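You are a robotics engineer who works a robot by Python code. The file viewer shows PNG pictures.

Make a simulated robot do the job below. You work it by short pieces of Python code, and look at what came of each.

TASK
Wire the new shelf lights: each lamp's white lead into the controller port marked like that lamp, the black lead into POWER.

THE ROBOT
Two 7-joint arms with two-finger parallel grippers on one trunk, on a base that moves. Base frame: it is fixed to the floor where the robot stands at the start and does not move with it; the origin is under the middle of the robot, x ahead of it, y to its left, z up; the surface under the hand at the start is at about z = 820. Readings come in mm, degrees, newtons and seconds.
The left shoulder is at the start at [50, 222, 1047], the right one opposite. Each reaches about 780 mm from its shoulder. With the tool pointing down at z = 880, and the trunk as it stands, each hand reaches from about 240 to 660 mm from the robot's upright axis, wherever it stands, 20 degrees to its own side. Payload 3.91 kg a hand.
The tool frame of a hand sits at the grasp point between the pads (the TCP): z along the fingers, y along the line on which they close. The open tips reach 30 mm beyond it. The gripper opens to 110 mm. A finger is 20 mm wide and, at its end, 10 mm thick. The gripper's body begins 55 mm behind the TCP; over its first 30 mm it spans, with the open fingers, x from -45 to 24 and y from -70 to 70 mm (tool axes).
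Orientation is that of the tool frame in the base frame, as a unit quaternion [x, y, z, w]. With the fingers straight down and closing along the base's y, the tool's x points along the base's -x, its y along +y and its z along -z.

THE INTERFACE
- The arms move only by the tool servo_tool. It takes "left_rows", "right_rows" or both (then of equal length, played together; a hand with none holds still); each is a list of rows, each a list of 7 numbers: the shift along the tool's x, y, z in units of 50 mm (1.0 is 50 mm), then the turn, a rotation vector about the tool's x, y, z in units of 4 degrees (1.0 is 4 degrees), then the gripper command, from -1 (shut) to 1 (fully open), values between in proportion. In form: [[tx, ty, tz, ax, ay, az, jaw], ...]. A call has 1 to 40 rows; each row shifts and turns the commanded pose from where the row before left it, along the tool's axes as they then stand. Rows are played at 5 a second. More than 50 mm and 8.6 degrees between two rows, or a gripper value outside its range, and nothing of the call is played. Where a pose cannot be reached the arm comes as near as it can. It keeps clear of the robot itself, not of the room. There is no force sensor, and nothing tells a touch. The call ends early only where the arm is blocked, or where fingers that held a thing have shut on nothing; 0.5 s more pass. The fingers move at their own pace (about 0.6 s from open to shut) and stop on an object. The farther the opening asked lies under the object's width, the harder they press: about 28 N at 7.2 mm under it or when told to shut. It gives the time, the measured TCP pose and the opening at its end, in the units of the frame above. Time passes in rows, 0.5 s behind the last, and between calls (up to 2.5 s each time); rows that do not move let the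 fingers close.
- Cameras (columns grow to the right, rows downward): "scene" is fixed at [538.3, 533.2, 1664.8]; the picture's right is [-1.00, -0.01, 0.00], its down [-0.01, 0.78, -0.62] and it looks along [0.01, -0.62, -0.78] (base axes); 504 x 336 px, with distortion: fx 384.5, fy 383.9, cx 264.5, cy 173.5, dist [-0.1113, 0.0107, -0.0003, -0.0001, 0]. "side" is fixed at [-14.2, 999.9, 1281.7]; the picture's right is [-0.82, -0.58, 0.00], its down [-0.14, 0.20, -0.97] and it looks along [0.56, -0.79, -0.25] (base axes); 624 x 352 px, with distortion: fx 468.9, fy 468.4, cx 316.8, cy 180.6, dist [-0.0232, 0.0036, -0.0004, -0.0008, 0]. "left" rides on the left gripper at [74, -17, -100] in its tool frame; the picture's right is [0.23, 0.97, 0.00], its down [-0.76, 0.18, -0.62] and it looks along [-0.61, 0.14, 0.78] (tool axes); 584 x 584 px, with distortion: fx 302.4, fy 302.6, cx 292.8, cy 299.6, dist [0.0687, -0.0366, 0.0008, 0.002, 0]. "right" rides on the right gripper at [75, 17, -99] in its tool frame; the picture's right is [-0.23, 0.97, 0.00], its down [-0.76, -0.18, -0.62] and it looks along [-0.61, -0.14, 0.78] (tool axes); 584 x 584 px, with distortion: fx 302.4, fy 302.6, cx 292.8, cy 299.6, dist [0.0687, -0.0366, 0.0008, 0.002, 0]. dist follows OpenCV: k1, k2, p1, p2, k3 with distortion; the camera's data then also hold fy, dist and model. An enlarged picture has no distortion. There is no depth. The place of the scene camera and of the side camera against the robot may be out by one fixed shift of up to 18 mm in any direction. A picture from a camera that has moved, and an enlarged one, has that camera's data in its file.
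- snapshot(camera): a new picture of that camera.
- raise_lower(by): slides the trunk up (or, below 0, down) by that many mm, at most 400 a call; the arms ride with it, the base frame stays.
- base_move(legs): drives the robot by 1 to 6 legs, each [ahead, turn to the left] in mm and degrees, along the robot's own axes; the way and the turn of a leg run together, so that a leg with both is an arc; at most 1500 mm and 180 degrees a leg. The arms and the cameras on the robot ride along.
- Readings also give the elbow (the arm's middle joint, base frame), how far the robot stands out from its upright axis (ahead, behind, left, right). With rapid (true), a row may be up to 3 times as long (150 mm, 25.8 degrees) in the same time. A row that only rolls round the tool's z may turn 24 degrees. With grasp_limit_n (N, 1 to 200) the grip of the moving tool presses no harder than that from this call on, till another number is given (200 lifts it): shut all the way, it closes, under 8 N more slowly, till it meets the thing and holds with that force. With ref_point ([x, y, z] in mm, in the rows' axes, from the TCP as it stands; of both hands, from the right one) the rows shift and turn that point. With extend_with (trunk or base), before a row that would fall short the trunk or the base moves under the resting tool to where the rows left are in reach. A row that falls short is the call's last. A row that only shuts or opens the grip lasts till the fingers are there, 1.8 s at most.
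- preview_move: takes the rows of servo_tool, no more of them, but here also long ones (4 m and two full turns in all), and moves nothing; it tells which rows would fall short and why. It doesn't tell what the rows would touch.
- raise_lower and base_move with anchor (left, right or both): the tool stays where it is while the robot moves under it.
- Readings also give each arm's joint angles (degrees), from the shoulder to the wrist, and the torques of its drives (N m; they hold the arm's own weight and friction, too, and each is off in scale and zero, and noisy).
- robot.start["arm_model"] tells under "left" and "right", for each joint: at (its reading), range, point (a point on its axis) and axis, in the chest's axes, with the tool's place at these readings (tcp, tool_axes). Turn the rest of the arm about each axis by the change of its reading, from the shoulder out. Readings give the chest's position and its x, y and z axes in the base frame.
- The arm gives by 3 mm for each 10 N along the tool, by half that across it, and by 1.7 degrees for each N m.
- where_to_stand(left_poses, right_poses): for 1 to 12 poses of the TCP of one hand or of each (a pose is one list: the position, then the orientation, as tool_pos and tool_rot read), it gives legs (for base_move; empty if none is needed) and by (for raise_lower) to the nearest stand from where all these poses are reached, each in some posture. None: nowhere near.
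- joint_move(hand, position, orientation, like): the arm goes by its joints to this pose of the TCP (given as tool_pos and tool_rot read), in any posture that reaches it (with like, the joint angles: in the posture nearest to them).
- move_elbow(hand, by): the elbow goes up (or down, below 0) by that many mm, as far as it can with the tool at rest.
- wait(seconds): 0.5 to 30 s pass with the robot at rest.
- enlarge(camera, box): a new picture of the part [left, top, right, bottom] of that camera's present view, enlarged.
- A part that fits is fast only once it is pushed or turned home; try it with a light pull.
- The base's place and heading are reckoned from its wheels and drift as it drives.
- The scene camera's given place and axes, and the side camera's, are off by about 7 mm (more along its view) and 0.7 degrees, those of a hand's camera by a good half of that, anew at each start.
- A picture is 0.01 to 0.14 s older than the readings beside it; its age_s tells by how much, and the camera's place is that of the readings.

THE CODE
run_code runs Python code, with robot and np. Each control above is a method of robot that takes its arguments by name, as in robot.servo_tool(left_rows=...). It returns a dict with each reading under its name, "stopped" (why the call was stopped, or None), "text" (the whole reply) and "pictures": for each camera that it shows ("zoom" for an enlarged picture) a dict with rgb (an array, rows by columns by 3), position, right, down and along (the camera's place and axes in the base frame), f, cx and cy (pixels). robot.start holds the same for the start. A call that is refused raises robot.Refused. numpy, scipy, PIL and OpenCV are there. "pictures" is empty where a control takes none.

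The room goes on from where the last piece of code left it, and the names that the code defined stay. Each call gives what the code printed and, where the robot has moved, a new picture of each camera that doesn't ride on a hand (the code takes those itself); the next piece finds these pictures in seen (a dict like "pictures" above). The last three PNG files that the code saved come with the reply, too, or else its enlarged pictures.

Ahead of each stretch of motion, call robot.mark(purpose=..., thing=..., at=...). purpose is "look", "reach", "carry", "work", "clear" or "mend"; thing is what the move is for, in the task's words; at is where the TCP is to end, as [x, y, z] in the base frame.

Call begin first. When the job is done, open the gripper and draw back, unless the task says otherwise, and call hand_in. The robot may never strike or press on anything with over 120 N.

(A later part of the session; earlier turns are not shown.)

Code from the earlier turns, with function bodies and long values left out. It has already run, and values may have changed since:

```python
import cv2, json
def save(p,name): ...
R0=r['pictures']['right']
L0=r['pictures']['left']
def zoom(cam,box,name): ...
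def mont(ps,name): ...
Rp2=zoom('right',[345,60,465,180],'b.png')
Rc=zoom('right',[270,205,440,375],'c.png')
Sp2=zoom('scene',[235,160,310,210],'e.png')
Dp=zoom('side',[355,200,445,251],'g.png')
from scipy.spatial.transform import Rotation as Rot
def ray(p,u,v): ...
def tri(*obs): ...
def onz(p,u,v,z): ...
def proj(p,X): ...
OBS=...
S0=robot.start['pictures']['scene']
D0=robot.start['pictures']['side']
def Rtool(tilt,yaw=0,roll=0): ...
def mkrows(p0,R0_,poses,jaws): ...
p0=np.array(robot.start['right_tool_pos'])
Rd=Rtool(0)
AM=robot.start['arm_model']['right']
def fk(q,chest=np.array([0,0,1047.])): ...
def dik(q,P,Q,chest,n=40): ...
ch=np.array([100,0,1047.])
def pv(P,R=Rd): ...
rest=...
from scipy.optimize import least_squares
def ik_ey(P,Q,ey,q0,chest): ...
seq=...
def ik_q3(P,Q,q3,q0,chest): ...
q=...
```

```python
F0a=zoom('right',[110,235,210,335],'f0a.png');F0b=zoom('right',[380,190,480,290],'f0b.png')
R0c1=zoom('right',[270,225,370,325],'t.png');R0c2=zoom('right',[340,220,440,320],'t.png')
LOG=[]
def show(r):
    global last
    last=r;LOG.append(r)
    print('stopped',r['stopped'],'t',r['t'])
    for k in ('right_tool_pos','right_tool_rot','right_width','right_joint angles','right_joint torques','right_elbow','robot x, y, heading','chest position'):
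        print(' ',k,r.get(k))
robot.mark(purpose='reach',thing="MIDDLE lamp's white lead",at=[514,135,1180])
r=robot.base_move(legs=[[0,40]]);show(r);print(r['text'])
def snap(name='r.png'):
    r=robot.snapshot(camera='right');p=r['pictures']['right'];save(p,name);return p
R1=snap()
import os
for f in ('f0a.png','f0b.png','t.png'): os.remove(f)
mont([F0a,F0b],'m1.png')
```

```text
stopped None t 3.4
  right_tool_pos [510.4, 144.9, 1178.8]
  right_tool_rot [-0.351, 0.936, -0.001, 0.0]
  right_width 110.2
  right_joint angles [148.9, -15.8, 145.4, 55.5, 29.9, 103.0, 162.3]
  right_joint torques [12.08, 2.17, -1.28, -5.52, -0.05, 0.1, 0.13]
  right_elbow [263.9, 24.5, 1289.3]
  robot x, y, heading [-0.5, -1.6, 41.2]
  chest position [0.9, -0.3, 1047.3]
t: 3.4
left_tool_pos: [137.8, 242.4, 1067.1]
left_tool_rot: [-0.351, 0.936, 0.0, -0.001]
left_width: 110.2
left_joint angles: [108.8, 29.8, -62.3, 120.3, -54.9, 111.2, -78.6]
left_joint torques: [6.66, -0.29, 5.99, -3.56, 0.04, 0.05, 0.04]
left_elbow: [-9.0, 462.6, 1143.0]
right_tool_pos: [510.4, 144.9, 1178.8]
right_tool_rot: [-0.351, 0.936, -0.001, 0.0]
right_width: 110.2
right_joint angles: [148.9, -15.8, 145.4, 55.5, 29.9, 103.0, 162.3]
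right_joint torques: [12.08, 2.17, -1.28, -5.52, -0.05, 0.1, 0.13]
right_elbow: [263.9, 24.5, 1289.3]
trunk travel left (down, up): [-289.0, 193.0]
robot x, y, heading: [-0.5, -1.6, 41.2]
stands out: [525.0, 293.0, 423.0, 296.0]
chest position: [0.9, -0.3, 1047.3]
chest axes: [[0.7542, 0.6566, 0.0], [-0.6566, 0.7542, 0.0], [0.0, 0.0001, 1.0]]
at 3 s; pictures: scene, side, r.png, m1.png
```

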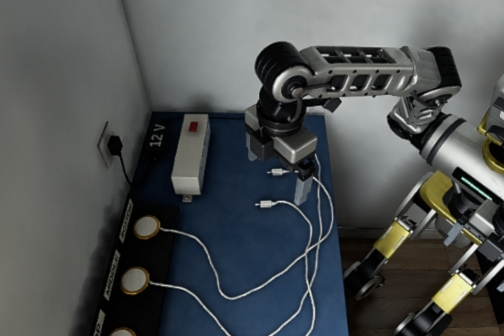

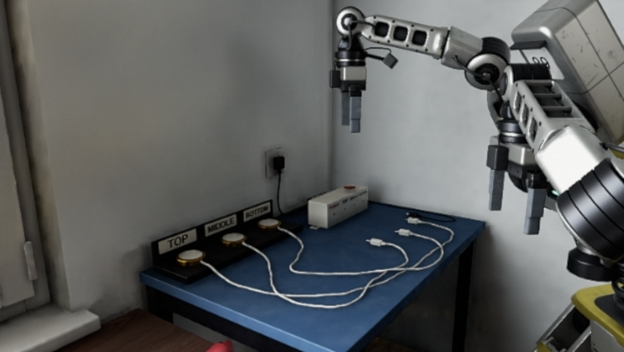

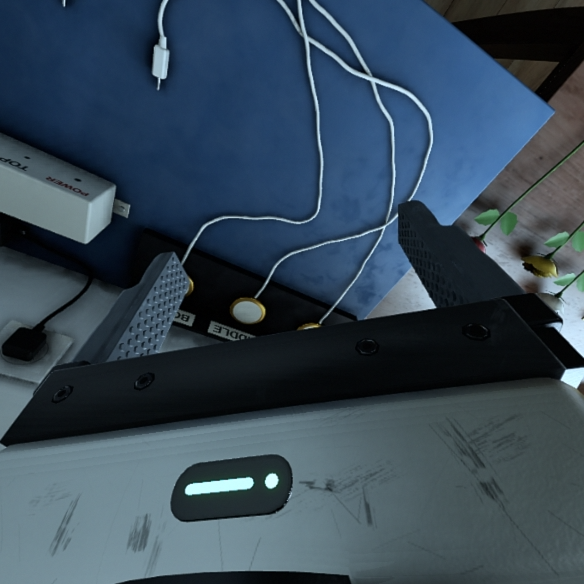

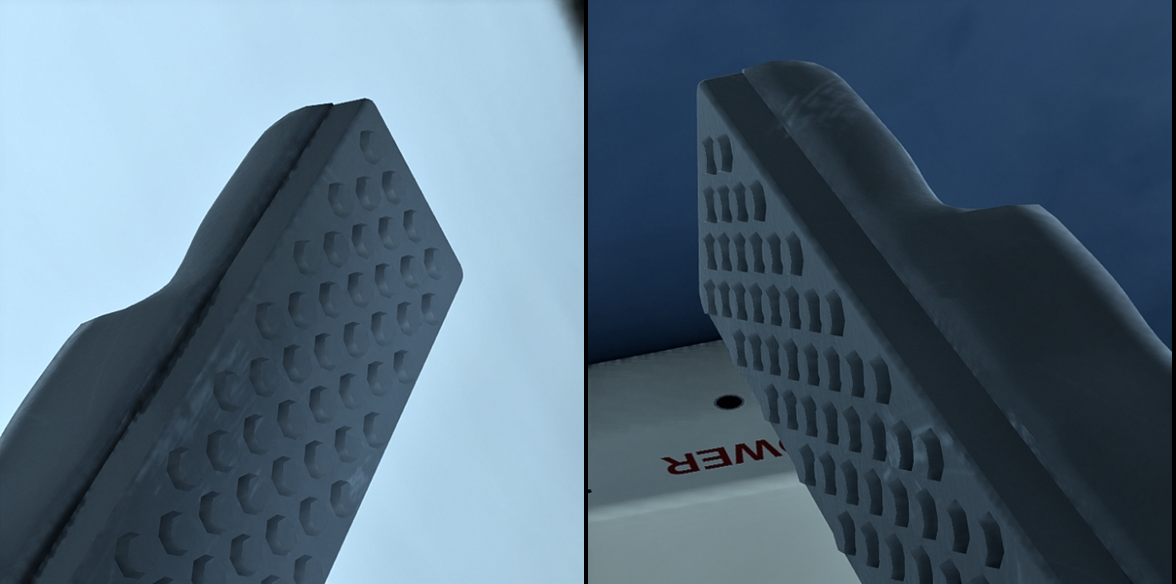

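```python
def projd(p,X):
    v=np.array(X,float)-p['position'];c=np.array([v@p['right'],v@p['down'],v@p['along']])
    if p.get('dist') is None: return proj(p,X)
    K=np.array([[p['f'],0,p['cx']],[0,p.get('fy',p['f']),p['cy']],[0,0,1]])
    return cv2.projectPoints(c[None],np.zeros(3),np.zeros(3),K,np.array(p['dist']))[0].ravel()
def zm(cam,box):
    return robot.enlarge(camera=cam,box=[int(round(b)) for b in box])['pictures']['zoom']
def zat(cam,full,X,mag=6):
    H,W=full['rgb'].shape[:2];u,v=projd(full,X);w=int(np.ceil(W/mag));h=int(np.ceil(H/mag))
    l=int(np.clip(round(u-w/2),0,W-w));t=int(np.clip(round(v-h/2),0,H-h))
    return zm(cam,[l,t,l+w,t+h])
R1a=zat('right',R1,[533,-35,825]);R1c=zat('right',R1,[697,-120,850]);R1s=zat('right',R1,[735,-60,825])
mont([R1a,R1c,R1s],'m1.png')
P1=np.array(last['right_tool_pos'])
D1f=zat('side',D0,P1+[0,0,-10]);S1f=zat('scene',S0,P1+[0,0,-15],4)
mont([D1f,S1f],'m2.png')
print({k:v for k,v in R1a.items() if k!='rgb'})
Q1=Rot.from_quat(last['right_tool_rot'])
print(Q1.inv().apply(R1['position']-P1), Rd.inv().apply(R0['position']-p0))
for k in ('right','down','along'): print(Q1.inv().apply(R1[k])*100,Rd.inv().apply(R0[k])*100)
```

```text
{'position': array([ 443. ,  108.5, 1276.3]), 'right': array([-0.47,  0.88, -0.  ]), 'down': array([0.69, 0.37, 0.62]), 'along': array([ 0.55,  0.29, -0.78]), 'f': 1835.4, 'cx': 1151.7, 'cy': 1679.9, 'age_s': 0.099}
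[ 74.78  16.71 -97.48] [ 73.3  16.5 -96.3]
[-22.78  97.37  -0.19] [-22.7   97.39  -0.18]
[-76.05 -17.91 -62.43] [-76.23 -17.88 -62.21]
[-60.81 -14.08  78.13] [-60.62 -13.99  78.29]
at 3 s; pictures: m1.png, m2.png
```

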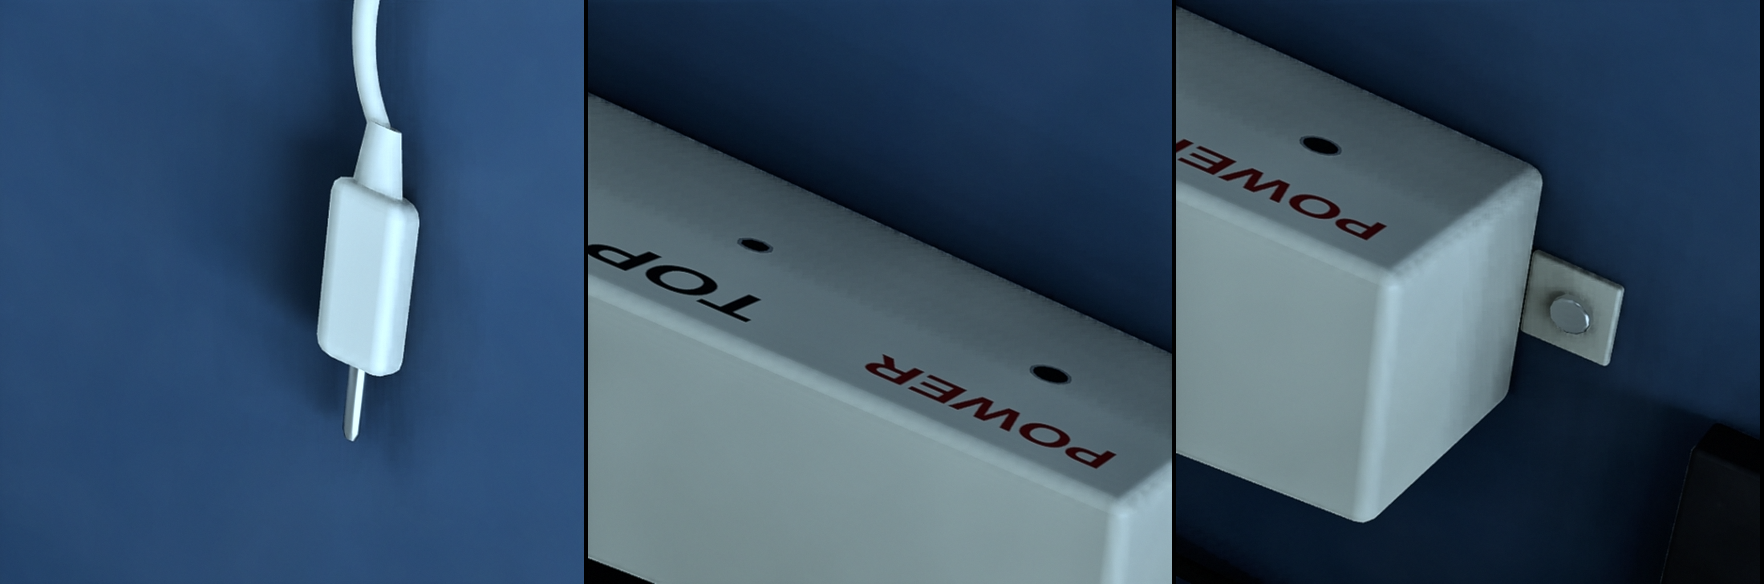

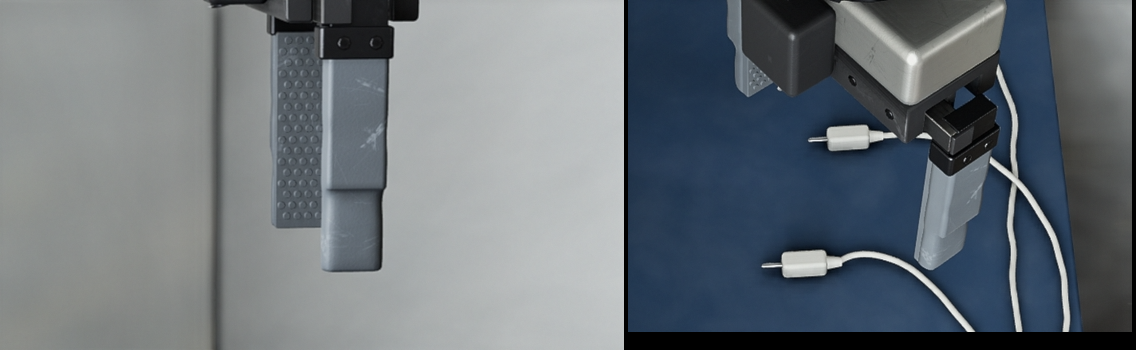

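```python
print('Atip',*tri((Rp2,500,427),(R1a,350,440)))
print('Aend',*tri((Rp2,496,212),(R1a,384,128)))
print('PW',*tri((Rc,457.5,186),(R1c,1050.5-588,374.5)))
print('PT',*tri((Rc,330.5,209.5),(R1c,755-588,245.5)))
# nominal mount
Cm=np.array([75,17,-99.]);Mm=np.array([[-.227,.974,0],[-.761,-.178,-.623],[-.607,-.141,.782]]).T
U,_,Vt=np.linalg.svd(Mm);Mm=U@Vt
def tproj(p,X,C=Cm,M=Mm):
    c=M.T@(np.array(X)-C);return np.array([p['cx']+p['f']*c[0]/c[2],p['cy']+p['f']*c[1]/c[2]])
for p,y in ((F0a,-55.1),(F0b,55.1)):
    for x in (10,-10): print(y,x,tproj(p,[x,y,30]))
def path(p0,Q0,way,j0,vmax=40,amax=7.5,n=None):
    "way: list of (pos,rot,jaw); smooth ease in/out through the waypoints"
    from scipy.interpolate import PchipInterpolator
    P=np.array([p0]+[w[0] for w in way],float);RV=np.array([np.zeros(3)]+[(Q0.inv()*w[1]).as_rotvec(degrees=True) for w in way]);J=np.array([j0]+[w[2] for w in way])
    d=np.maximum(np.linalg.norm(np.diff(P,axis=0),axis=1)/vmax,np.linalg.norm(np.diff(RV,axis=0),axis=1)/amax)+1e-6
    s=np.r_[0,np.cumsum(d)];N=n or max(2,int(np.ceil(s[-1]*1.5)))
    t=np.arange(1,N+1)/N;u=(3*t**2-2*t**3)*s[-1]
    Pi=PchipInterpolator(s,P)(u);Ri=PchipInterpolator(s,RV)(u);Ji=np.interp(u,s,J)
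    return [(p,Q0*Rot.from_rotvec(r,degrees=True)) for p,r in zip(Pi,Ri)],Ji
jw=lambda w:w/55-1
Q1c=Rtool(0,41.1)
ps,js=path(P1,Q1c,[([525,-36,905],Rtool(0,5),jw(36))],1)
rows=mkrows(P1,Q1c,ps,js);print(len(rows))
print(robot.preview_move(right_rows=rows)['text'])
ps2=[([525,-36,905],Rtool(0,5))]+[(P,Rd) for P in seq]
print(robot.preview_move(right_rows=mkrows(P1,Q1c,ps2,[0]*9))['text'])
```

```text
Atip [555.98 -23.98 809.27] [0.5, 0.5]
Aend [501.42 -29.29 810.17] [0.2, 0.2]
PW [705.9  -90.88 835.98] [0.1, 0.1]
PT [ 705.83 -152.2   835.89] [0.3, 0.3]
-55.1 10 [407.14 163.65]
-55.1 -10 [505.65 345.94]
55.1 10 [183.79 139.99]
55.1 -10 [182.33 366.61]
13
every row is in reach
every row is in reach
at 3 s; pictures: scene, side
```

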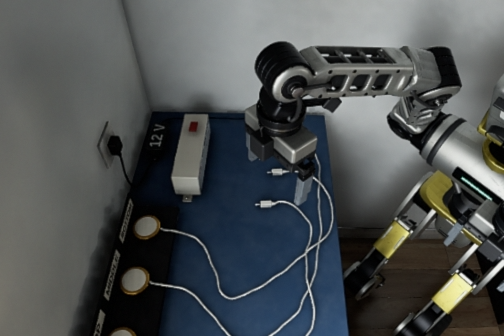

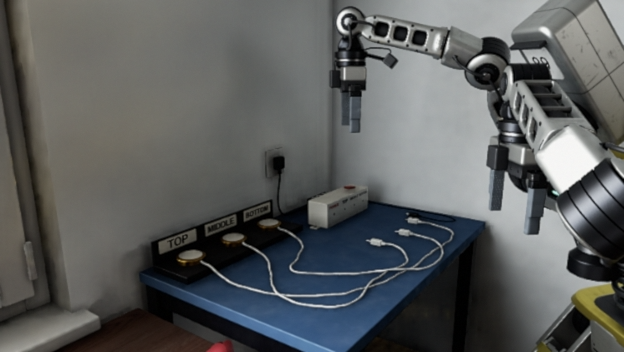

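```python
cmdP=P1.copy();cmdQ=Q1c;cmdJ=1.0;HIST=[]
def go(way,vmax=40,amax=7.5,n=None,extra=0,**kw):
    global cmdP,cmdQ,cmdJ
    ps,js=path(cmdP,cmdQ,way,cmdJ,vmax,amax,n)
    rows=mkrows(cmdP,cmdQ,ps,js)+[[0,0,0,0,0,0,float(js[-1])]]*extra
    r=robot.servo_tool(right_rows=rows,**kw)
    cmdP,cmdQ,cmdJ=np.array(ps[-1][0]),ps[-1][1],js[-1]
    show(r)
    e=(Rot.from_quat(r['right_tool_rot'])*cmdQ.inv()).as_rotvec(degrees=True)
    print('  cmd',cmdP,'read-cmd',np.array(r['right_tool_pos'])-cmdP,e)
    HIST.append((cmdP.copy(),cmdQ,r));return r
robot.mark(purpose='reach',thing="MIDDLE lamp's white lead",at=[524,-30,905])
r=go([([524,-30,905],Rtool(0,5.5),jw(36))])
print(r['pictures'].keys())
R2=snap()
R2a=zat('right',R2,[527,-27,815],3);F2=zm('right',[225,205,365,345])
mont([R2a,F2],'m1.png')
```

```text
stopped None t 6.4
  right_tool_pos [526.3, -30.8, 905.2]
  right_tool_rot [-0.046, 0.999, 0.001, -0.002]
  right_width 36.9
  right_joint angles [139.4, -12.8, 137.6, 111.7, 45.6, 52.2, 154.3]
  right_joint torques [11.35, -0.43, -2.2, -4.06, -0.08, 0.0, 0.09]
  right_elbow [298.4, 38.0, 1259.3]
  robot x, y, heading [-0.5, -1.6, 41.3]
  chest position [1.0, -0.4, 1047.2]
  cmd [524. -30. 905.] read-cmd [ 2.3 -0.8  0.2] [ 0.1   0.23 -0.23]
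dict_keys([])
at 6 s; pictures: scene, side, r.png, m1.png
```

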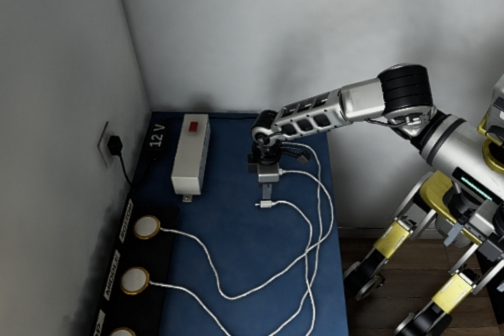

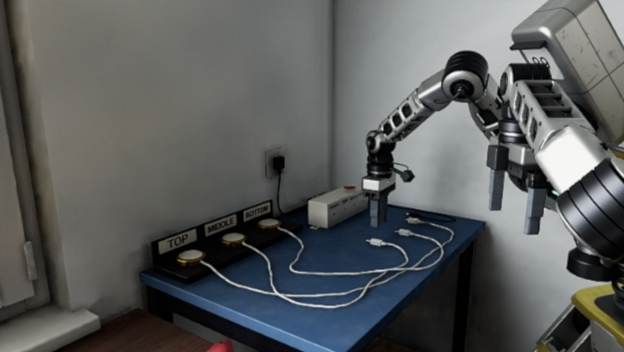

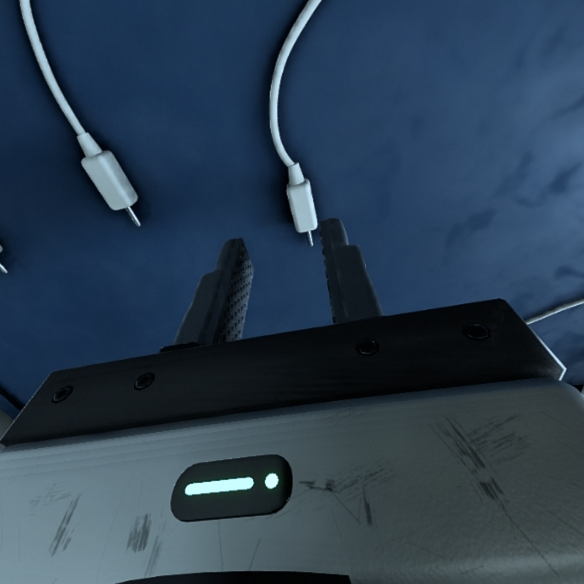

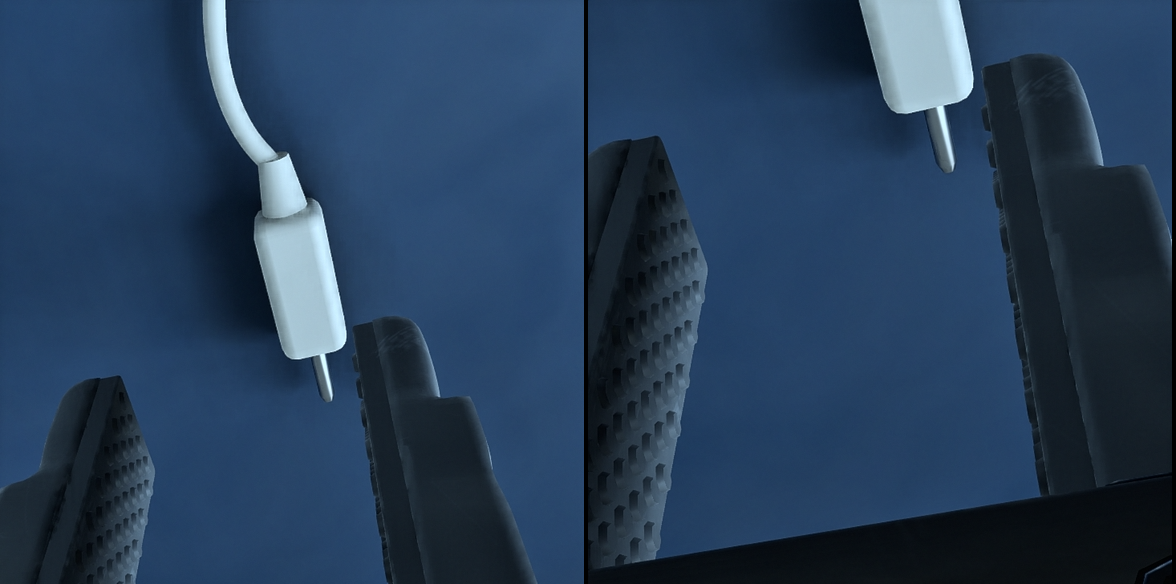

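```python
R2b=zm('right',[55,120,175,240]);R2a=zm('right',[255,155,353,253]);F2a=zm('right',[190,220,288,318])
mont([R2b,R2a,F2a],'m1.png')
D2=zm('side',[330,198,434,257]);S2=zm('scene',[225,165,309,221])
def up(p,box,s=3):
    im=np.asarray(p['rgb']).astype(np.uint8)[box[1]:box[3],box[0]:box[2]]
    return {'rgb':cv2.resize(im,None,fx=s,fy=s,interpolation=cv2.INTER_CUBIC)}
mont([D2,S2],'m2.png')
```

```text
at 6 s; pictures: m1.png, m2.png
```

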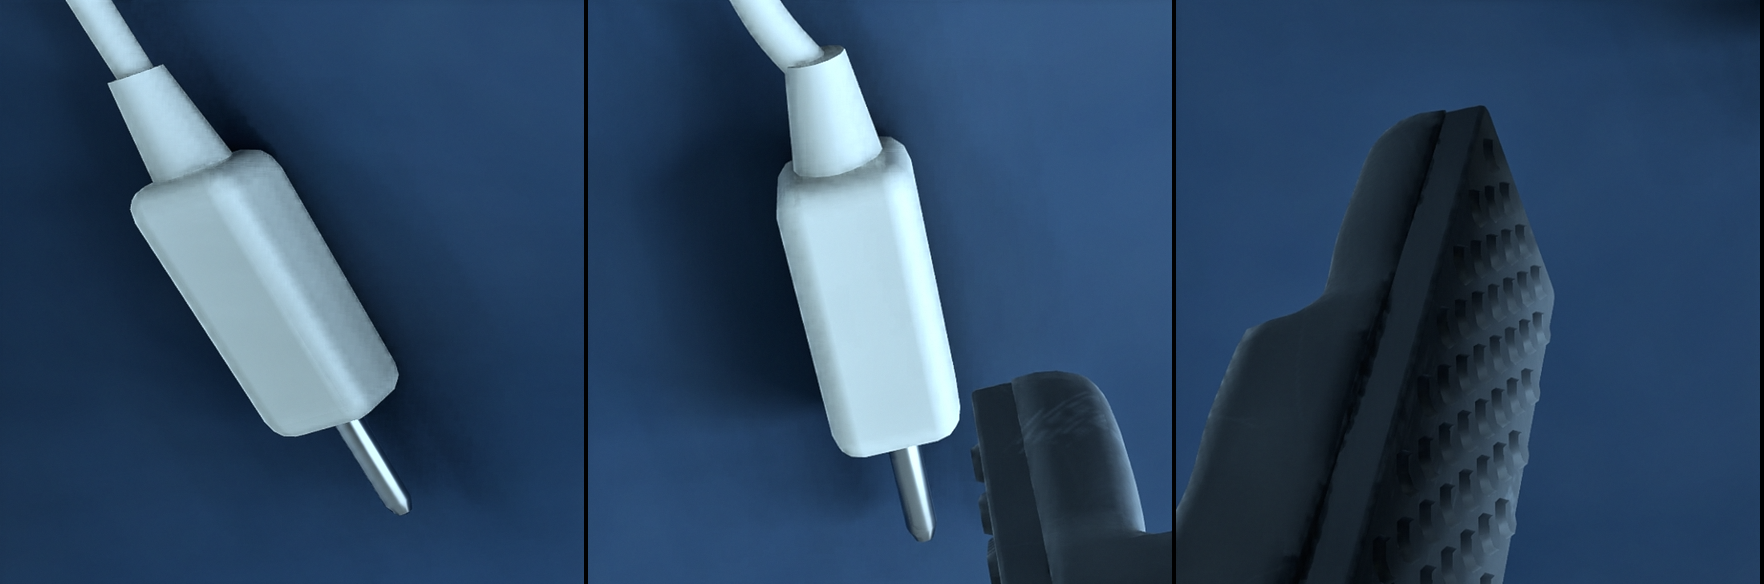

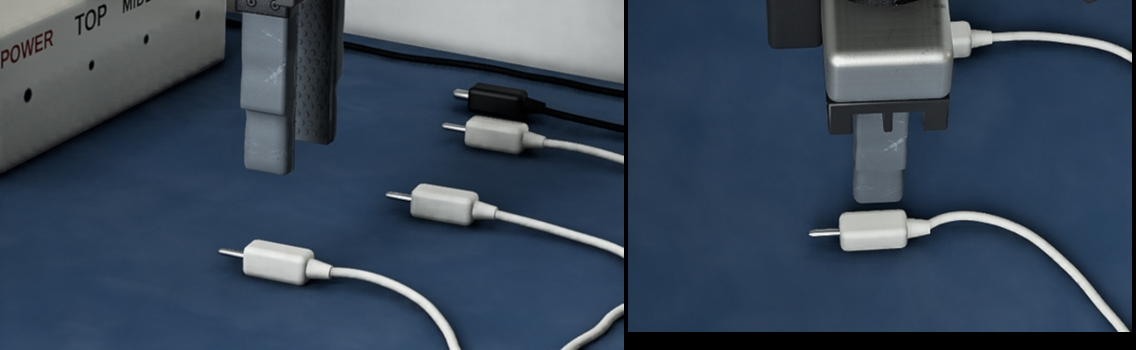

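```python
S0f=zm('scene',[250,0,340,80])
def camR(p): 
    M=np.array([p['right'],p['down'],p['along']]).T;U,_,Vt=np.linalg.svd(M);return U@Vt
Cn=np.array([74.6,17,-98.5])
def posemeas(r,p):
    Qa=Rot.from_quat(r['right_tool_rot']);Qb=Rot.from_matrix(camR(p)@Mm.T)
    Q=Rot.concatenate([Qa,Qb]).mean()
    return (np.array(r['right_tool_pos'])+p['position']-Q.apply(Cn))/2,Q
POSE={0:posemeas(robot.start,R0),1:posemeas(LOG[0],R1),2:posemeas(LOG[1],R2)}
WID={0:110.2,1:110.2,2:36.9}
for k in POSE: print(k,POSE[k][0],(POSE[k][1]*Rd.inv()).as_rotvec(degrees=True))
# world point obs: (name, cam, pose, pic, u, v, sigma)
WO=[]
def camof(p):
    if np.allclose(p['position'],S0['position']): return 'scene'
    if np.allclose(p['position'],D0['position']): return 'side'
    return 'hand'
for k,os_ in OBS.items():
    for p,u,v in os_: WO.append((k,camof(p),0,p,u,v,0.7 if k[0]=='P' else 1.5))
WO+=[('Atip','hand',1,R1a,350,439,2),('Aend','hand',1,R1a,384,127,2),('PW','hand',1,R1c,462.5,374.5,1),('PT','hand',1,R1c,167,245.5,1),('screw','hand',1,R1s,392,317,1.5),
 ('Atip','hand',2,R2a,336,539,3),('Aend','hand',2,R2a,227,58,3),('Btip','hand',2,R2b,404,512,3),('Bend','hand',2,R2b,136,74,3)]
# tool obs: (kind, sx, sy, cam, pose, pic,u,v,sig)
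TO=[('pad',1,-1,'hand',0,F0a,370,98,2),('pad',-1,-1,'hand',0,F0a,463,275,3),('pad',1,1,'hand',0,F0b,111,81,2),('pad',-1,1,'hand',0,F0b,113,308,8),
('pad',1,-1,'hand',2,F2a,309,105,2),('pad',-1,-1,'hand',2,F2a,378,295,3),('pad',1,1,'hand',2,R2a,385,389,2),
('pad',1,-1,'side',2,D2,329,144,1.5),('pad',1,1,'side',2,D2,293,172,1.5),('pad',-1,-1,'side',1,D1f,272,227,1.5),('out',0,1,'side',1,D1f,352,271,1.5),
('out',0,1,'scene',2,S2,249,203,1.5),('pad',-1,1,'scene',1,S1f,287,257,2),('out',0,1,'scene',0,S0f,232,298,1.5)]
def BA(verbose=True):
    global CAL
    names=sorted({o[0] for o in WO});pk=sorted(POSE)
    X0={}
    for n in names:
        X0[n]=CAL['X'][n] if 'CAL' in globals() and n in CAL['X'] else tri(*[(o[3],o[4],o[5]) for o in WO if o[0]==n])[0]
    def unpack(x):
        c={}
        c['C']=Cn+x[0:3];c['M']=Rot.from_rotvec(x[3:6],degrees=True).as_matrix()@Mm
        c['side']=(D0['position']+x[6:9],Rot.from_rotvec(x[9:12],degrees=True).as_matrix()@camR(D0))
        c['scene']=(S0['position']+x[12:15],Rot.from_rotvec(x[15:18],degrees=True).as_matrix()@camR(S0))
        c['pad']=np.array([9.7,0.9,29.7])+x[21:24];c['pose']={}
        for i,k in enumerate(pk):
            d=x[24+6*i:30+6*i];P=POSE[k][0]+d[:3];Q=Rot.from_rotvec(d[3:],degrees=True)*POSE[k][1]
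            if k==0:
                H=Rot.from_euler('z',x[20],degrees=True);P=H.apply(P)+[x[18],x[19],0];Q=H*Q
            c['pose'][k]=(P,Q.as_matrix())
        o=24+6*len(pk);c['X']={n:X0[n]+x[o+3*i:o+3*i+3] for i,n in enumerate(names)}
        return c
    sig=np.r_[[4]*3,[.4]*3,[14]*3,[.7]*3,[14]*3,[.7]*3,4,4,1.2,.4,.5,.3,np.tile([.6]*3+[.1]*3,len(pk))]
    def pr(c,cam,k,p,X):
        if cam=='hand': P,R=c['pose'][k];o,M=P+R@c['C'],R@c['M']
        else: o,M=c[cam]
        v=M.T@(X-o);return np.array([p['cx']+p['f']*v[0]/v[2],p['cy']+p['f']*v[1]/v[2]])
    def res(x):
        c=unpack(x);r=[]
        for n,cam,k,p,u,v,s in WO: r.append((pr(c,cam,k,p,c['X'][n])-[u,v])/s)
        for kind,sx,sy,cam,k,p,u,v,s in TO:
            a=c['pad'] if kind=='pad' else np.array([0,9.0,29.5])
            P,R=c['pose'][k];X=P+R@np.array([sx*a[0],sy*(WID[k]/2+a[1]),a[2]])
            r.append((pr(c,cam,k,p,X)-[u,v])/s)
        X=c['X'];ex=[(X[n][2]-X['Atip'][2])/.4 for n in ('Aend','Btip','Bend','Ctip','Cend')]+[(X[n][2]-X['PW'][2])/.05 for n in ('PT','PM','PB')]
        return np.r_[np.concatenate(r),ex,x[:len(sig)]/sig]
    s=least_squares(res,np.zeros(len(sig)+3*len(names)),loss='soft_l1',f_scale=2)
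    CAL=unpack(s.x);sd=np.sqrt(np.diag(np.linalg.inv(s.jac.T@s.jac)))
    if verbose:
        print('cost',s.cost);print('hand',s.x[:6],sd[:6]);print('side',s.x[6:12]);print('scene',s.x[12:18]);print('odo',s.x[18:21],'pad',CAL['pad'])
        for i,k in enumerate(pk): print('pose',k,s.x[24+6*i:30+6*i])
        o=24+6*len(pk)
        for i,n in enumerate(names): print(n,CAL['X'][n],sd[o+3*i:o+3*i+3])
        rr=s.fun[:2*(len(WO)+len(TO))].reshape(-1,2)
        for o,e in zip([w[:3] for w in WO]+[t[:5] for t in TO],rr):
            if np.abs(e).max()>2: print('big',o,e)
BA()
```

```text
0 [ 481.32 -226.91 1178.57] [0.05 0.03 0.  ]
1 [ 510.44  144.76 1178.31] [-0.07 -0.03 41.09]
2 [526.99 -30.99 904.9 ] [0.09 0.22 5.32]
cost 16.605641108213963
hand [-1.34  4.07 -9.66  0.1  -0.21 -0.25] [0.5  0.42 0.59 0.13 0.16 0.12]
side [-9.59 11.7   3.67 -0.   -0.46  0.3 ]
scene [-8.9  14.57  0.09 -0.12  0.99  0.65]
odo [-1.89  0.26  0.64] pad [ 9.79  1.17 29.57]
pose 0 [-0.04  0.01 -0.04 -0.03 -0.03  0.01]
pose 1 [ 0.11 -0.34  0.07 -0.01  0.02 -0.02]
pose 2 [-0.03  0.29 -0.03 -0.   -0.   -0.  ]
Aend [500.66 -22.94 828.35] [0.68 0.61 0.96]
Atip [554.04 -17.3  828.26] [0.73 0.63 0.94]
Bend [ 471.78 -133.02  828.16] [0.7  0.8  0.97]
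Btip [ 525.11 -126.36  828.3 ] [0.74 0.78 0.97]
Cend [ 493.69 -239.72  828.25] [0.88 1.   1.  ]
Ctip [ 547.4  -234.34  828.31] [0.91 1.   1.  ]
Kend [ 516.31 -289.34  829.87] [0.99 1.12 1.25]
Ktip [ 565.27 -286.84  827.92] [1.02 1.14 1.27]
PB [ 701.85 -251.    857.63] [1.08 1.11 1.06]
PM [ 701.43 -196.16  857.63] [1.01 1.02 1.06]
PT [ 700.88 -141.12  857.63] [0.93 0.93 1.06]
PW [700.35 -81.2  857.63] [0.9  0.84 1.06]
screw [735.57 -34.17 827.21] [1.14 0.97 1.35]
at 6 s; pictures: 066_zoom.png
```

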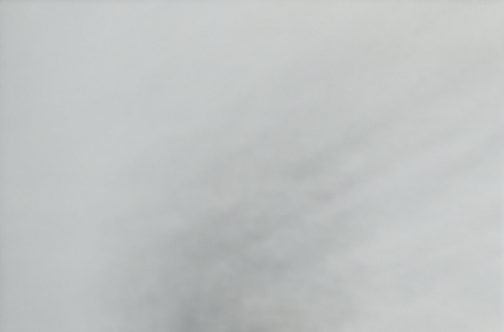

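```python
from scipy import ndimage as ndi
def cam(p,k=None):
    c=camof(p)
    if c=='hand':
        P,R=CAL['pose'][k] if not isinstance(k,tuple) else k
        if isinstance(R,Rot): R=R.as_matrix()
        o,M=P+R@CAL['C'],R@CAL['M']
    else: o,M=CAL[c]
    q=dict(p);q.update(position=o,right=M[:,0],down=M[:,1],along=M[:,2]);return q
def rays(p,uv):
    d=np.outer((uv[:,0]-p['cx'])/p['f'],p['right'])+np.outer((uv[:,1]-p['cy'])/p['f'],p['down'])+p['along']
    return d/np.linalg.norm(d,axis=1)[:,None]
def boxsd(L,h,r):
    q=np.abs(L)-(h-r);return np.linalg.norm(np.maximum(q,0),axis=-1)+np.minimum(q.max(-1),0)-r
def sil(p,uv,c,R,h,r):
    d=rays(p,uv);t0=d@(c-p['position']);t=t0[:,None]+np.linspace(-20,20,161)
    X=p['position']+d[:,None]*t[...,None];return boxsd((X-c)@R,h,r).min(1)
def contour(p,th=75):
    m=(cv2.resize(np.asarray(p['rgb'])[...,0].astype(np.float32),None,fx=3,fy=3,interpolation=cv2.INTER_CUBIC)>th).astype(np.uint8)
    cs,_=cv2.findContours(m,cv2.RETR_EXTERNAL,cv2.CHAIN_APPROX_NONE)
    return (np.vstack([c[:,0] for c in cs])[::9]+.5)/3-.5
def plugpose(n):
    t,e=CAL['X'][n+'tip'],CAL['X'][n+'end'];a=(t-e);a[2]=0;a/=np.linalg.norm(a)
    return e+a*25,np.degrees(np.arctan2(a[1],a[0]))
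views={'A':[cam(R2a,2),cam(R1a,1),cam(Rp2,0),cam(Dp),cam(Sp2)],'B':[cam(R2b,2),cam(Rp2,0),cam(Dp),cam(Sp2)]}
for n in 'AB':
    c0,y0=plugpose(n);Rz=lambda y:Rot.from_euler('z',y,degrees=True).as_matrix();h0=np.array([15,7,7.])
    pts=[]
    for p in views[n]:
        uv=contour(p);s=sil(p,uv,c0,Rz(y0),h0,2.5);pts.append(uv[np.abs(s)<1.5])
    f=lambda x:np.concatenate([sil(p,uv,x[:3],Rz(x[3]),x[4:7],x[7]) for p,uv in zip(views[n],pts)])
    s=least_squares(f,np.r_[c0,y0,h0,2.5],loss='cauchy',f_scale=.15)
    print(n,c0,y0,'->',s.x,np.median(np.abs(s.fun)),[len(u) for u in pts])
```

```text
A [525.52 -20.31 828.35] 6.0269730352038 -> [525.38 -20.3  828.42   6.07  15.02   7.03   7.01   3.27] 0.04969146285814974 [271, 158, 145, 67, 68]
B [ 496.59 -129.92  828.16] 7.122282168259496 -> [ 496.61 -129.98  828.34    7.02   14.93    7.06    6.92    3.06] 0.058080896895339684 [234, 106, 63, 64]
at 6 s; pictures: none, as the robot has not moved
```

```python
cmdP=CAL['pose'][2][0].copy();cmdQ=Rot.from_matrix(CAL['pose'][2][1])
robot.mark(purpose='reach',thing="MIDDLE lamp's white lead",at=[524.4,-20.4,853.2])
r=go([([524.6,-20.6,875],Rtool(0,6.05),jw(32)),([524.4,-20.4,853.2],Rtool(0,6.05),jw(28))],n=6)
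R3=snap()
def fitplug(views,c0,R0m,gate=1.5,th=75,h=np.array([15,7,7.]),rad=3.15,prior=(3,3,3,1,3,3),verbose=True,cont=None):
    x=np.zeros(6);cs=cont or [contour(p,th) for p in views];pri=np.array(prior,float)
    RR=lambda x:R0m@Rot.from_rotvec(x[3:],degrees=True).as_matrix()
    for g,fs in ((gate,.6),(.8,.2),(.45,.12)):
        pts=[uv[np.abs(sil(p,uv,c0+x[:3],RR(x),h,rad))<g] for p,uv in zip(views,cs)]
        f=lambda x:np.r_[np.concatenate([sil(p,uv,c0+x[:3],RR(x),h,rad) for p,uv in zip(views,pts)]),x/pri*.15]
        s=least_squares(f,x,loss='cauchy',f_scale=fs,diff_step=None,jac='3-point');x=s.x
    if verbose: print('fit',x,np.median(np.abs(s.fun)).round(3),[len(u) for u in pts])
    return c0+x[:3],RR(x),pts
H3=zm('right',[235,195,345,305]);D3=zm('side',[330,198,434,257]);S3=zm('scene',[225,165,309,221])
mont([H3,D3,S3],'m1.png')
TOOL=(np.zeros(3),np.eye(3));Rdm=Rd.as_matrix()
c,Rr,pts=fitplug([cam(H3,TOOL)],np.array([-1,0,24.8]),Rdm,gate=2.5,prior=(3,3,3,.2,.2,1));print(c)
print(posemeas(r,R3)[0],(posemeas(r,R3)[1]*Rd.inv()).as_rotvec(degrees=True))
```

```text
stopped None t 8.3
  right_tool_pos [523.3, -20.1, 851.6]
  right_tool_rot [-0.055, 0.998, 0.0, 0.001]
  right_width 27.1
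  right_joint angles [132.8, -12.4, 141.1, 112.8, 53.6, 45.5, 149.5]
  right_joint torques [12.19, -0.03, -2.14, -3.45, -0.03, -0.05, 0.07]
  right_elbow [319.2, 52.5, 1234.1]
  robot x, y, heading [-0.5, -1.6, 41.3]
  chest position [0.9, -0.4, 1047.4]
  cmd [524.4 -20.4 853.2] read-cmd [-1.1  0.3 -1.6] [ 0.01 -0.11  0.26]
fit [-1.23  0.24  0.31 -0.46 -0.03 -0.12] 0.043 [173]
[-2.23  0.24 25.11]
[523.56 -20.38 852.46] [ 0.01 -0.18  6.31]
at 8 s; pictures: scene, side, r.png, m1.png
```

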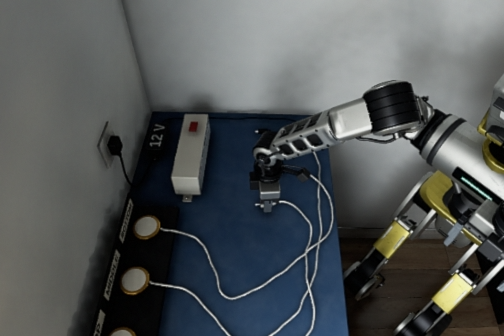

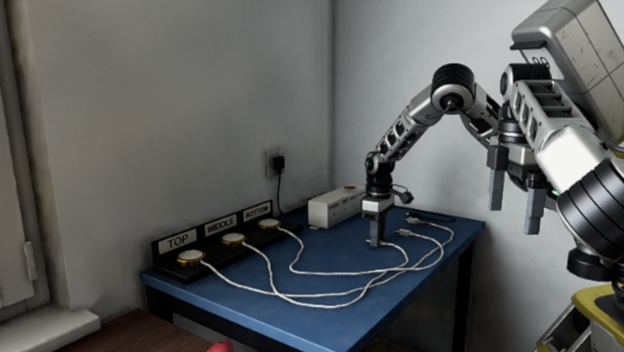

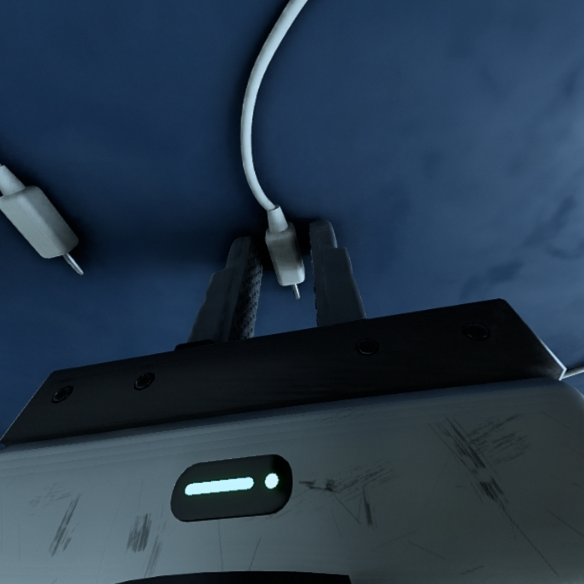

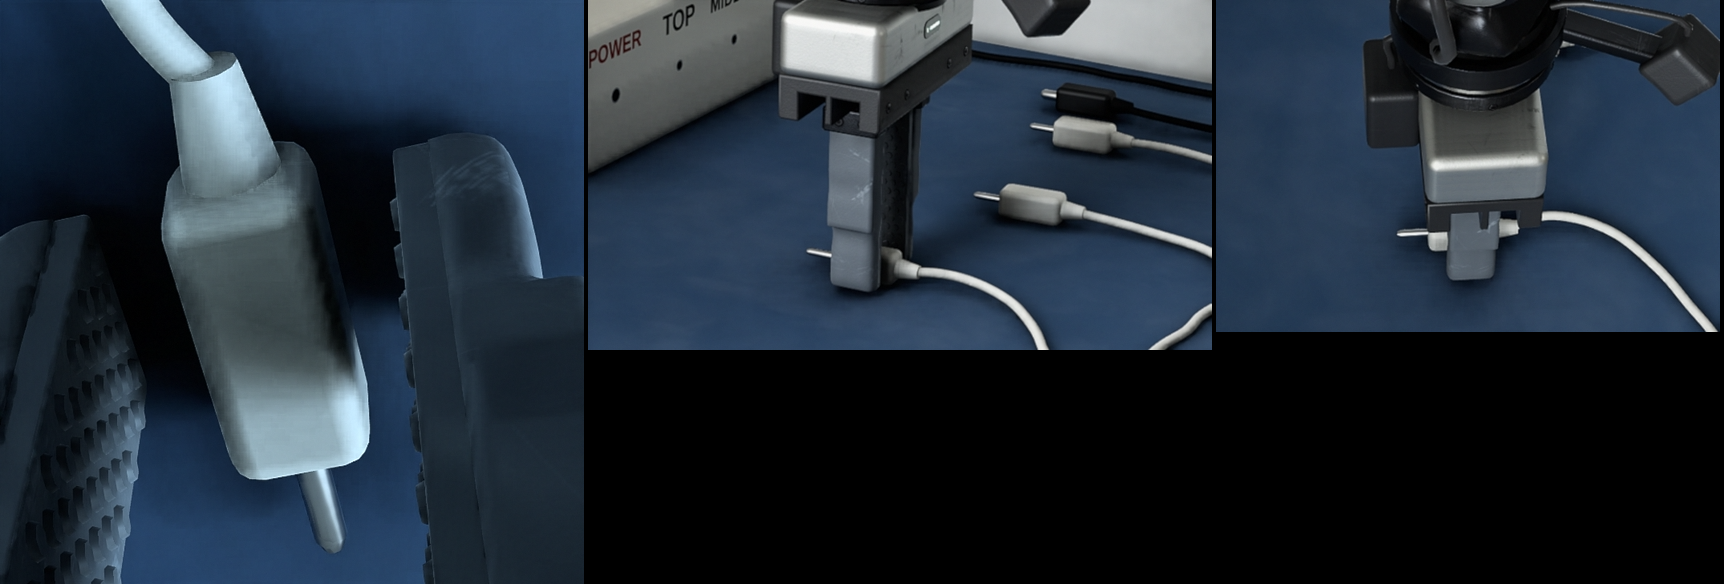

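```python
POSE[3]=posemeas(r,R3);WID[3]=27.1
WO+=[('Atip','hand',3,H3,333,548,3),('Aend','hand',3,H3,204,69,3)]
TO+=[('pad',1,-1,'hand',3,H3,88,215,2),('pad',1,1,'hand',3,H3,393,149,2),('out',0,1,'scene',3,S3,1471-1216,280,1.5)]
H3b=zm('right',[0,185,98,283])
def grip(j,n=1,**kw):
    global cmdJ
    r=robot.servo_tool(right_rows=[[0,0,0,0,0,0,float(j)]]*n,**kw);cmdJ=j;print('grip',r['right_width'],r['stopped'],r['t']);return r
r=grip(-1)
assert 10<r['right_width']<15
H3c=zm('right',[235,195,345,305])
robot.mark(purpose='carry',thing="MIDDLE lamp's white lead",at=[660,-196.5,882])
Qp=Rtool(0,0.5)
r=go([([535,-27,878],Rtool(0,4),-1),([615,-150,888],Qp,-1),([642,-193,883],Qp,-1),([660,-196.5,882],Qp,-1)],vmax=28)
R4=snap()
H4=zm('right',[235,195,345,305]);D4=zat('side',D0,[682,-208,856]);S4=zat('scene',S0,[680,-215,860])
mont([H3b,H3c,H4],'m1.png');mont([D4,S4],'m2.png')
```

```text
grip 12.9 None 8.9
stopped None t 12.1
  right_tool_pos [657.2, -195.9, 881.6]
  right_tool_rot [-0.005, 1.0, -0.001, 0.003]
  right_width 12.9
  right_joint angles [121.4, 16.4, 118.8, 79.0, 48.8, 64.0, 142.9]
  right_joint torques [12.38, -3.12, -3.25, -4.66, -0.07, 0.09, 0.09]
  right_elbow [433.1, -48.2, 1184.4]
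  robot x, y, heading [-0.5, -1.6, 41.3]
  chest position [0.9, -0.4, 1047.3]
  cmd [ 660.  -196.5  882. ] read-cmd [-2.8  0.6 -0.4] [-0.11 -0.34  0.07]
at 12 s; pictures: scene, side, r.png, m1.png, m2.png
```

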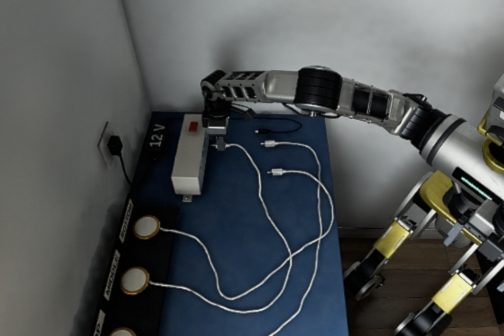

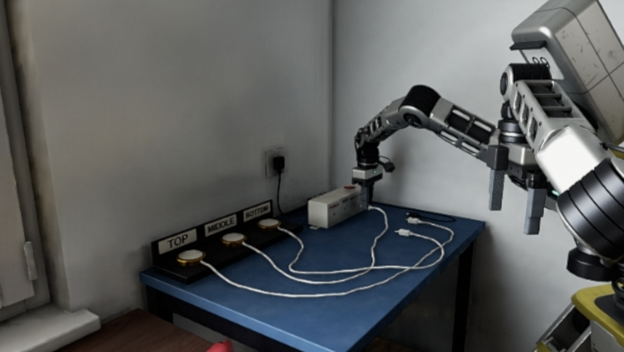

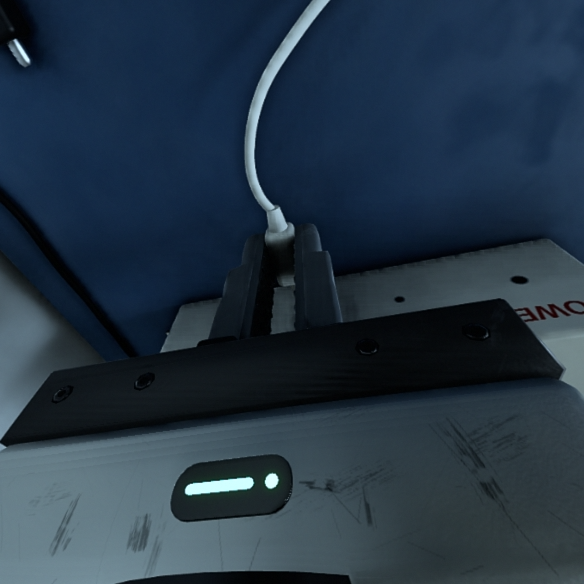

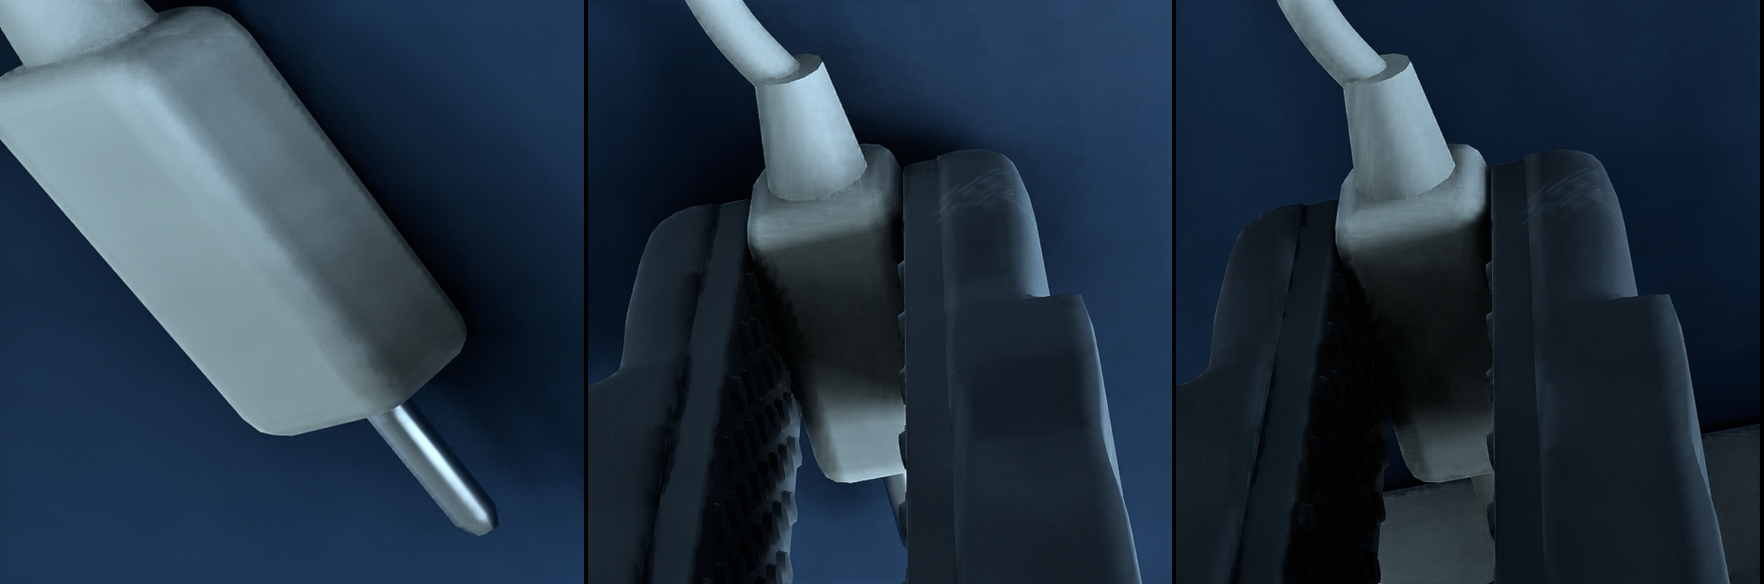

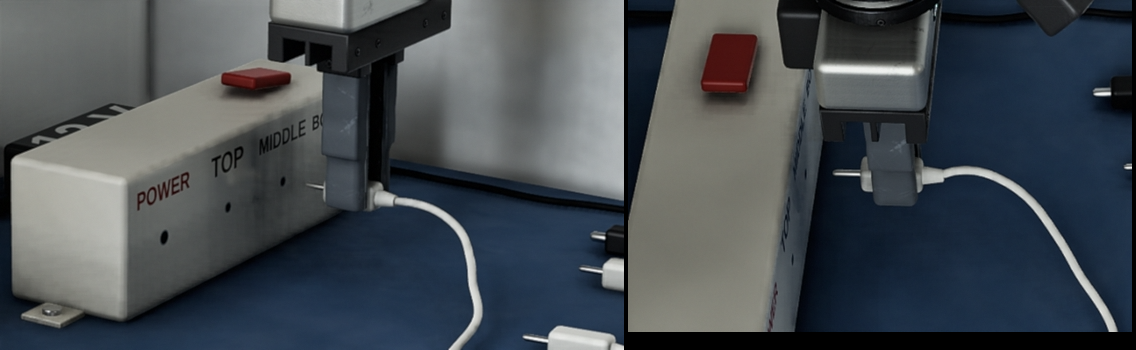

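```python
def zpx(c,u,v):
    W,H={'right':(584,584),'side':(624,352),'scene':(504,336)}[c];w=int(np.ceil(W/6));h=int(np.ceil(H/6))
    l=int(np.clip(round(u-w/2),0,W-w));t=int(np.clip(round(v-h/2),0,H-h));return zm(c,[l,t,l+w,t+h])
H4t=zpx('right',399,299);H4w=zpx('right',519,280);H4k=zpx('right',20,50)
def blob(p,u,v,r):
    g=np.asarray(p['rgb']).astype(float).mean(2)
    for it in range(3):
        u0,v0=int(round(u)),int(round(v));w=g[v0-r:v0+r+1,u0-r:u0+r+1]
        bg=np.median(np.r_[w[0],w[-1],w[:,0],w[:,-1]]);lo=np.percentile(w,1)
        m=np.clip((bg-w)/(bg-lo)*2.5-.9,0,1);lab,n=ndi.label(m>0);k=1+np.argmax(ndi.sum(m,lab,range(1,n+1)));m=m*(lab==k)
        cy,cx=ndi.center_of_mass(m);u,v=u0-r+cx,v0-r+cy
    return u,v,m.sum()
print(blob(H4t,295,295,60),blob(H4w,295,295,90))
for n in ('PW','PT','PM'):
    e=proj(cam(D4),CAL['X'][n]);print(n,e,blob(D4,*e,11), proj(cam(S4),CAL['X'][n]))
def crop(p,u,v,w=60,h=35,s=7,gain=1.6,marks=()):
    u,v=int(u),int(v);im=np.clip(np.asarray(p['rgb']).astype(float)[v-h:v+h,u-w:u+w]*gain,0,255).astype(np.uint8)
    im=cv2.resize(im,None,fx=s,fy=s,interpolation=cv2.INTER_CUBIC)
    for m in marks:
        cv2.drawMarker(im,(int(round((m[0]-u+w+.5)*s-.5)),int(round((m[1]-v+h+.5)*s-.5))),(255,0,0),cv2.MARKER_CROSS,9,1)
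    print('crop origin',u-w,v-h,'scale',s);return {'rgb':im}
mont([H4t,H4w,H4k],'m1.png')
mont([crop(D4,335,190),crop(S4,220,175,w=60)],'m2.png')
```

```text
(np.float64(297.36152356839676), np.float64(293.9411795368233), np.float64(1678.625)) (np.float64(294.32135010598495), np.float64(291.40687520752437), np.float64(3319.6067164179103))
Traceback (most recent call last):
  File "code20", line 16, in <module>
    e=proj(cam(D4),CAL['X'][n]);print(n,e,blob(D4,*e,11), proj(cam(S4),CAL['X'][n]))
           ~~~^^^^
  File "code17", line 6, in cam
    P,R=CAL['pose'][k] if not isinstance(k,tuple) else k
        ~~~~~~~~~~~^^^
KeyError: None
at 12 s; pictures: 082_zoom.png, 083_zoom.png, 084_zoom.png
```

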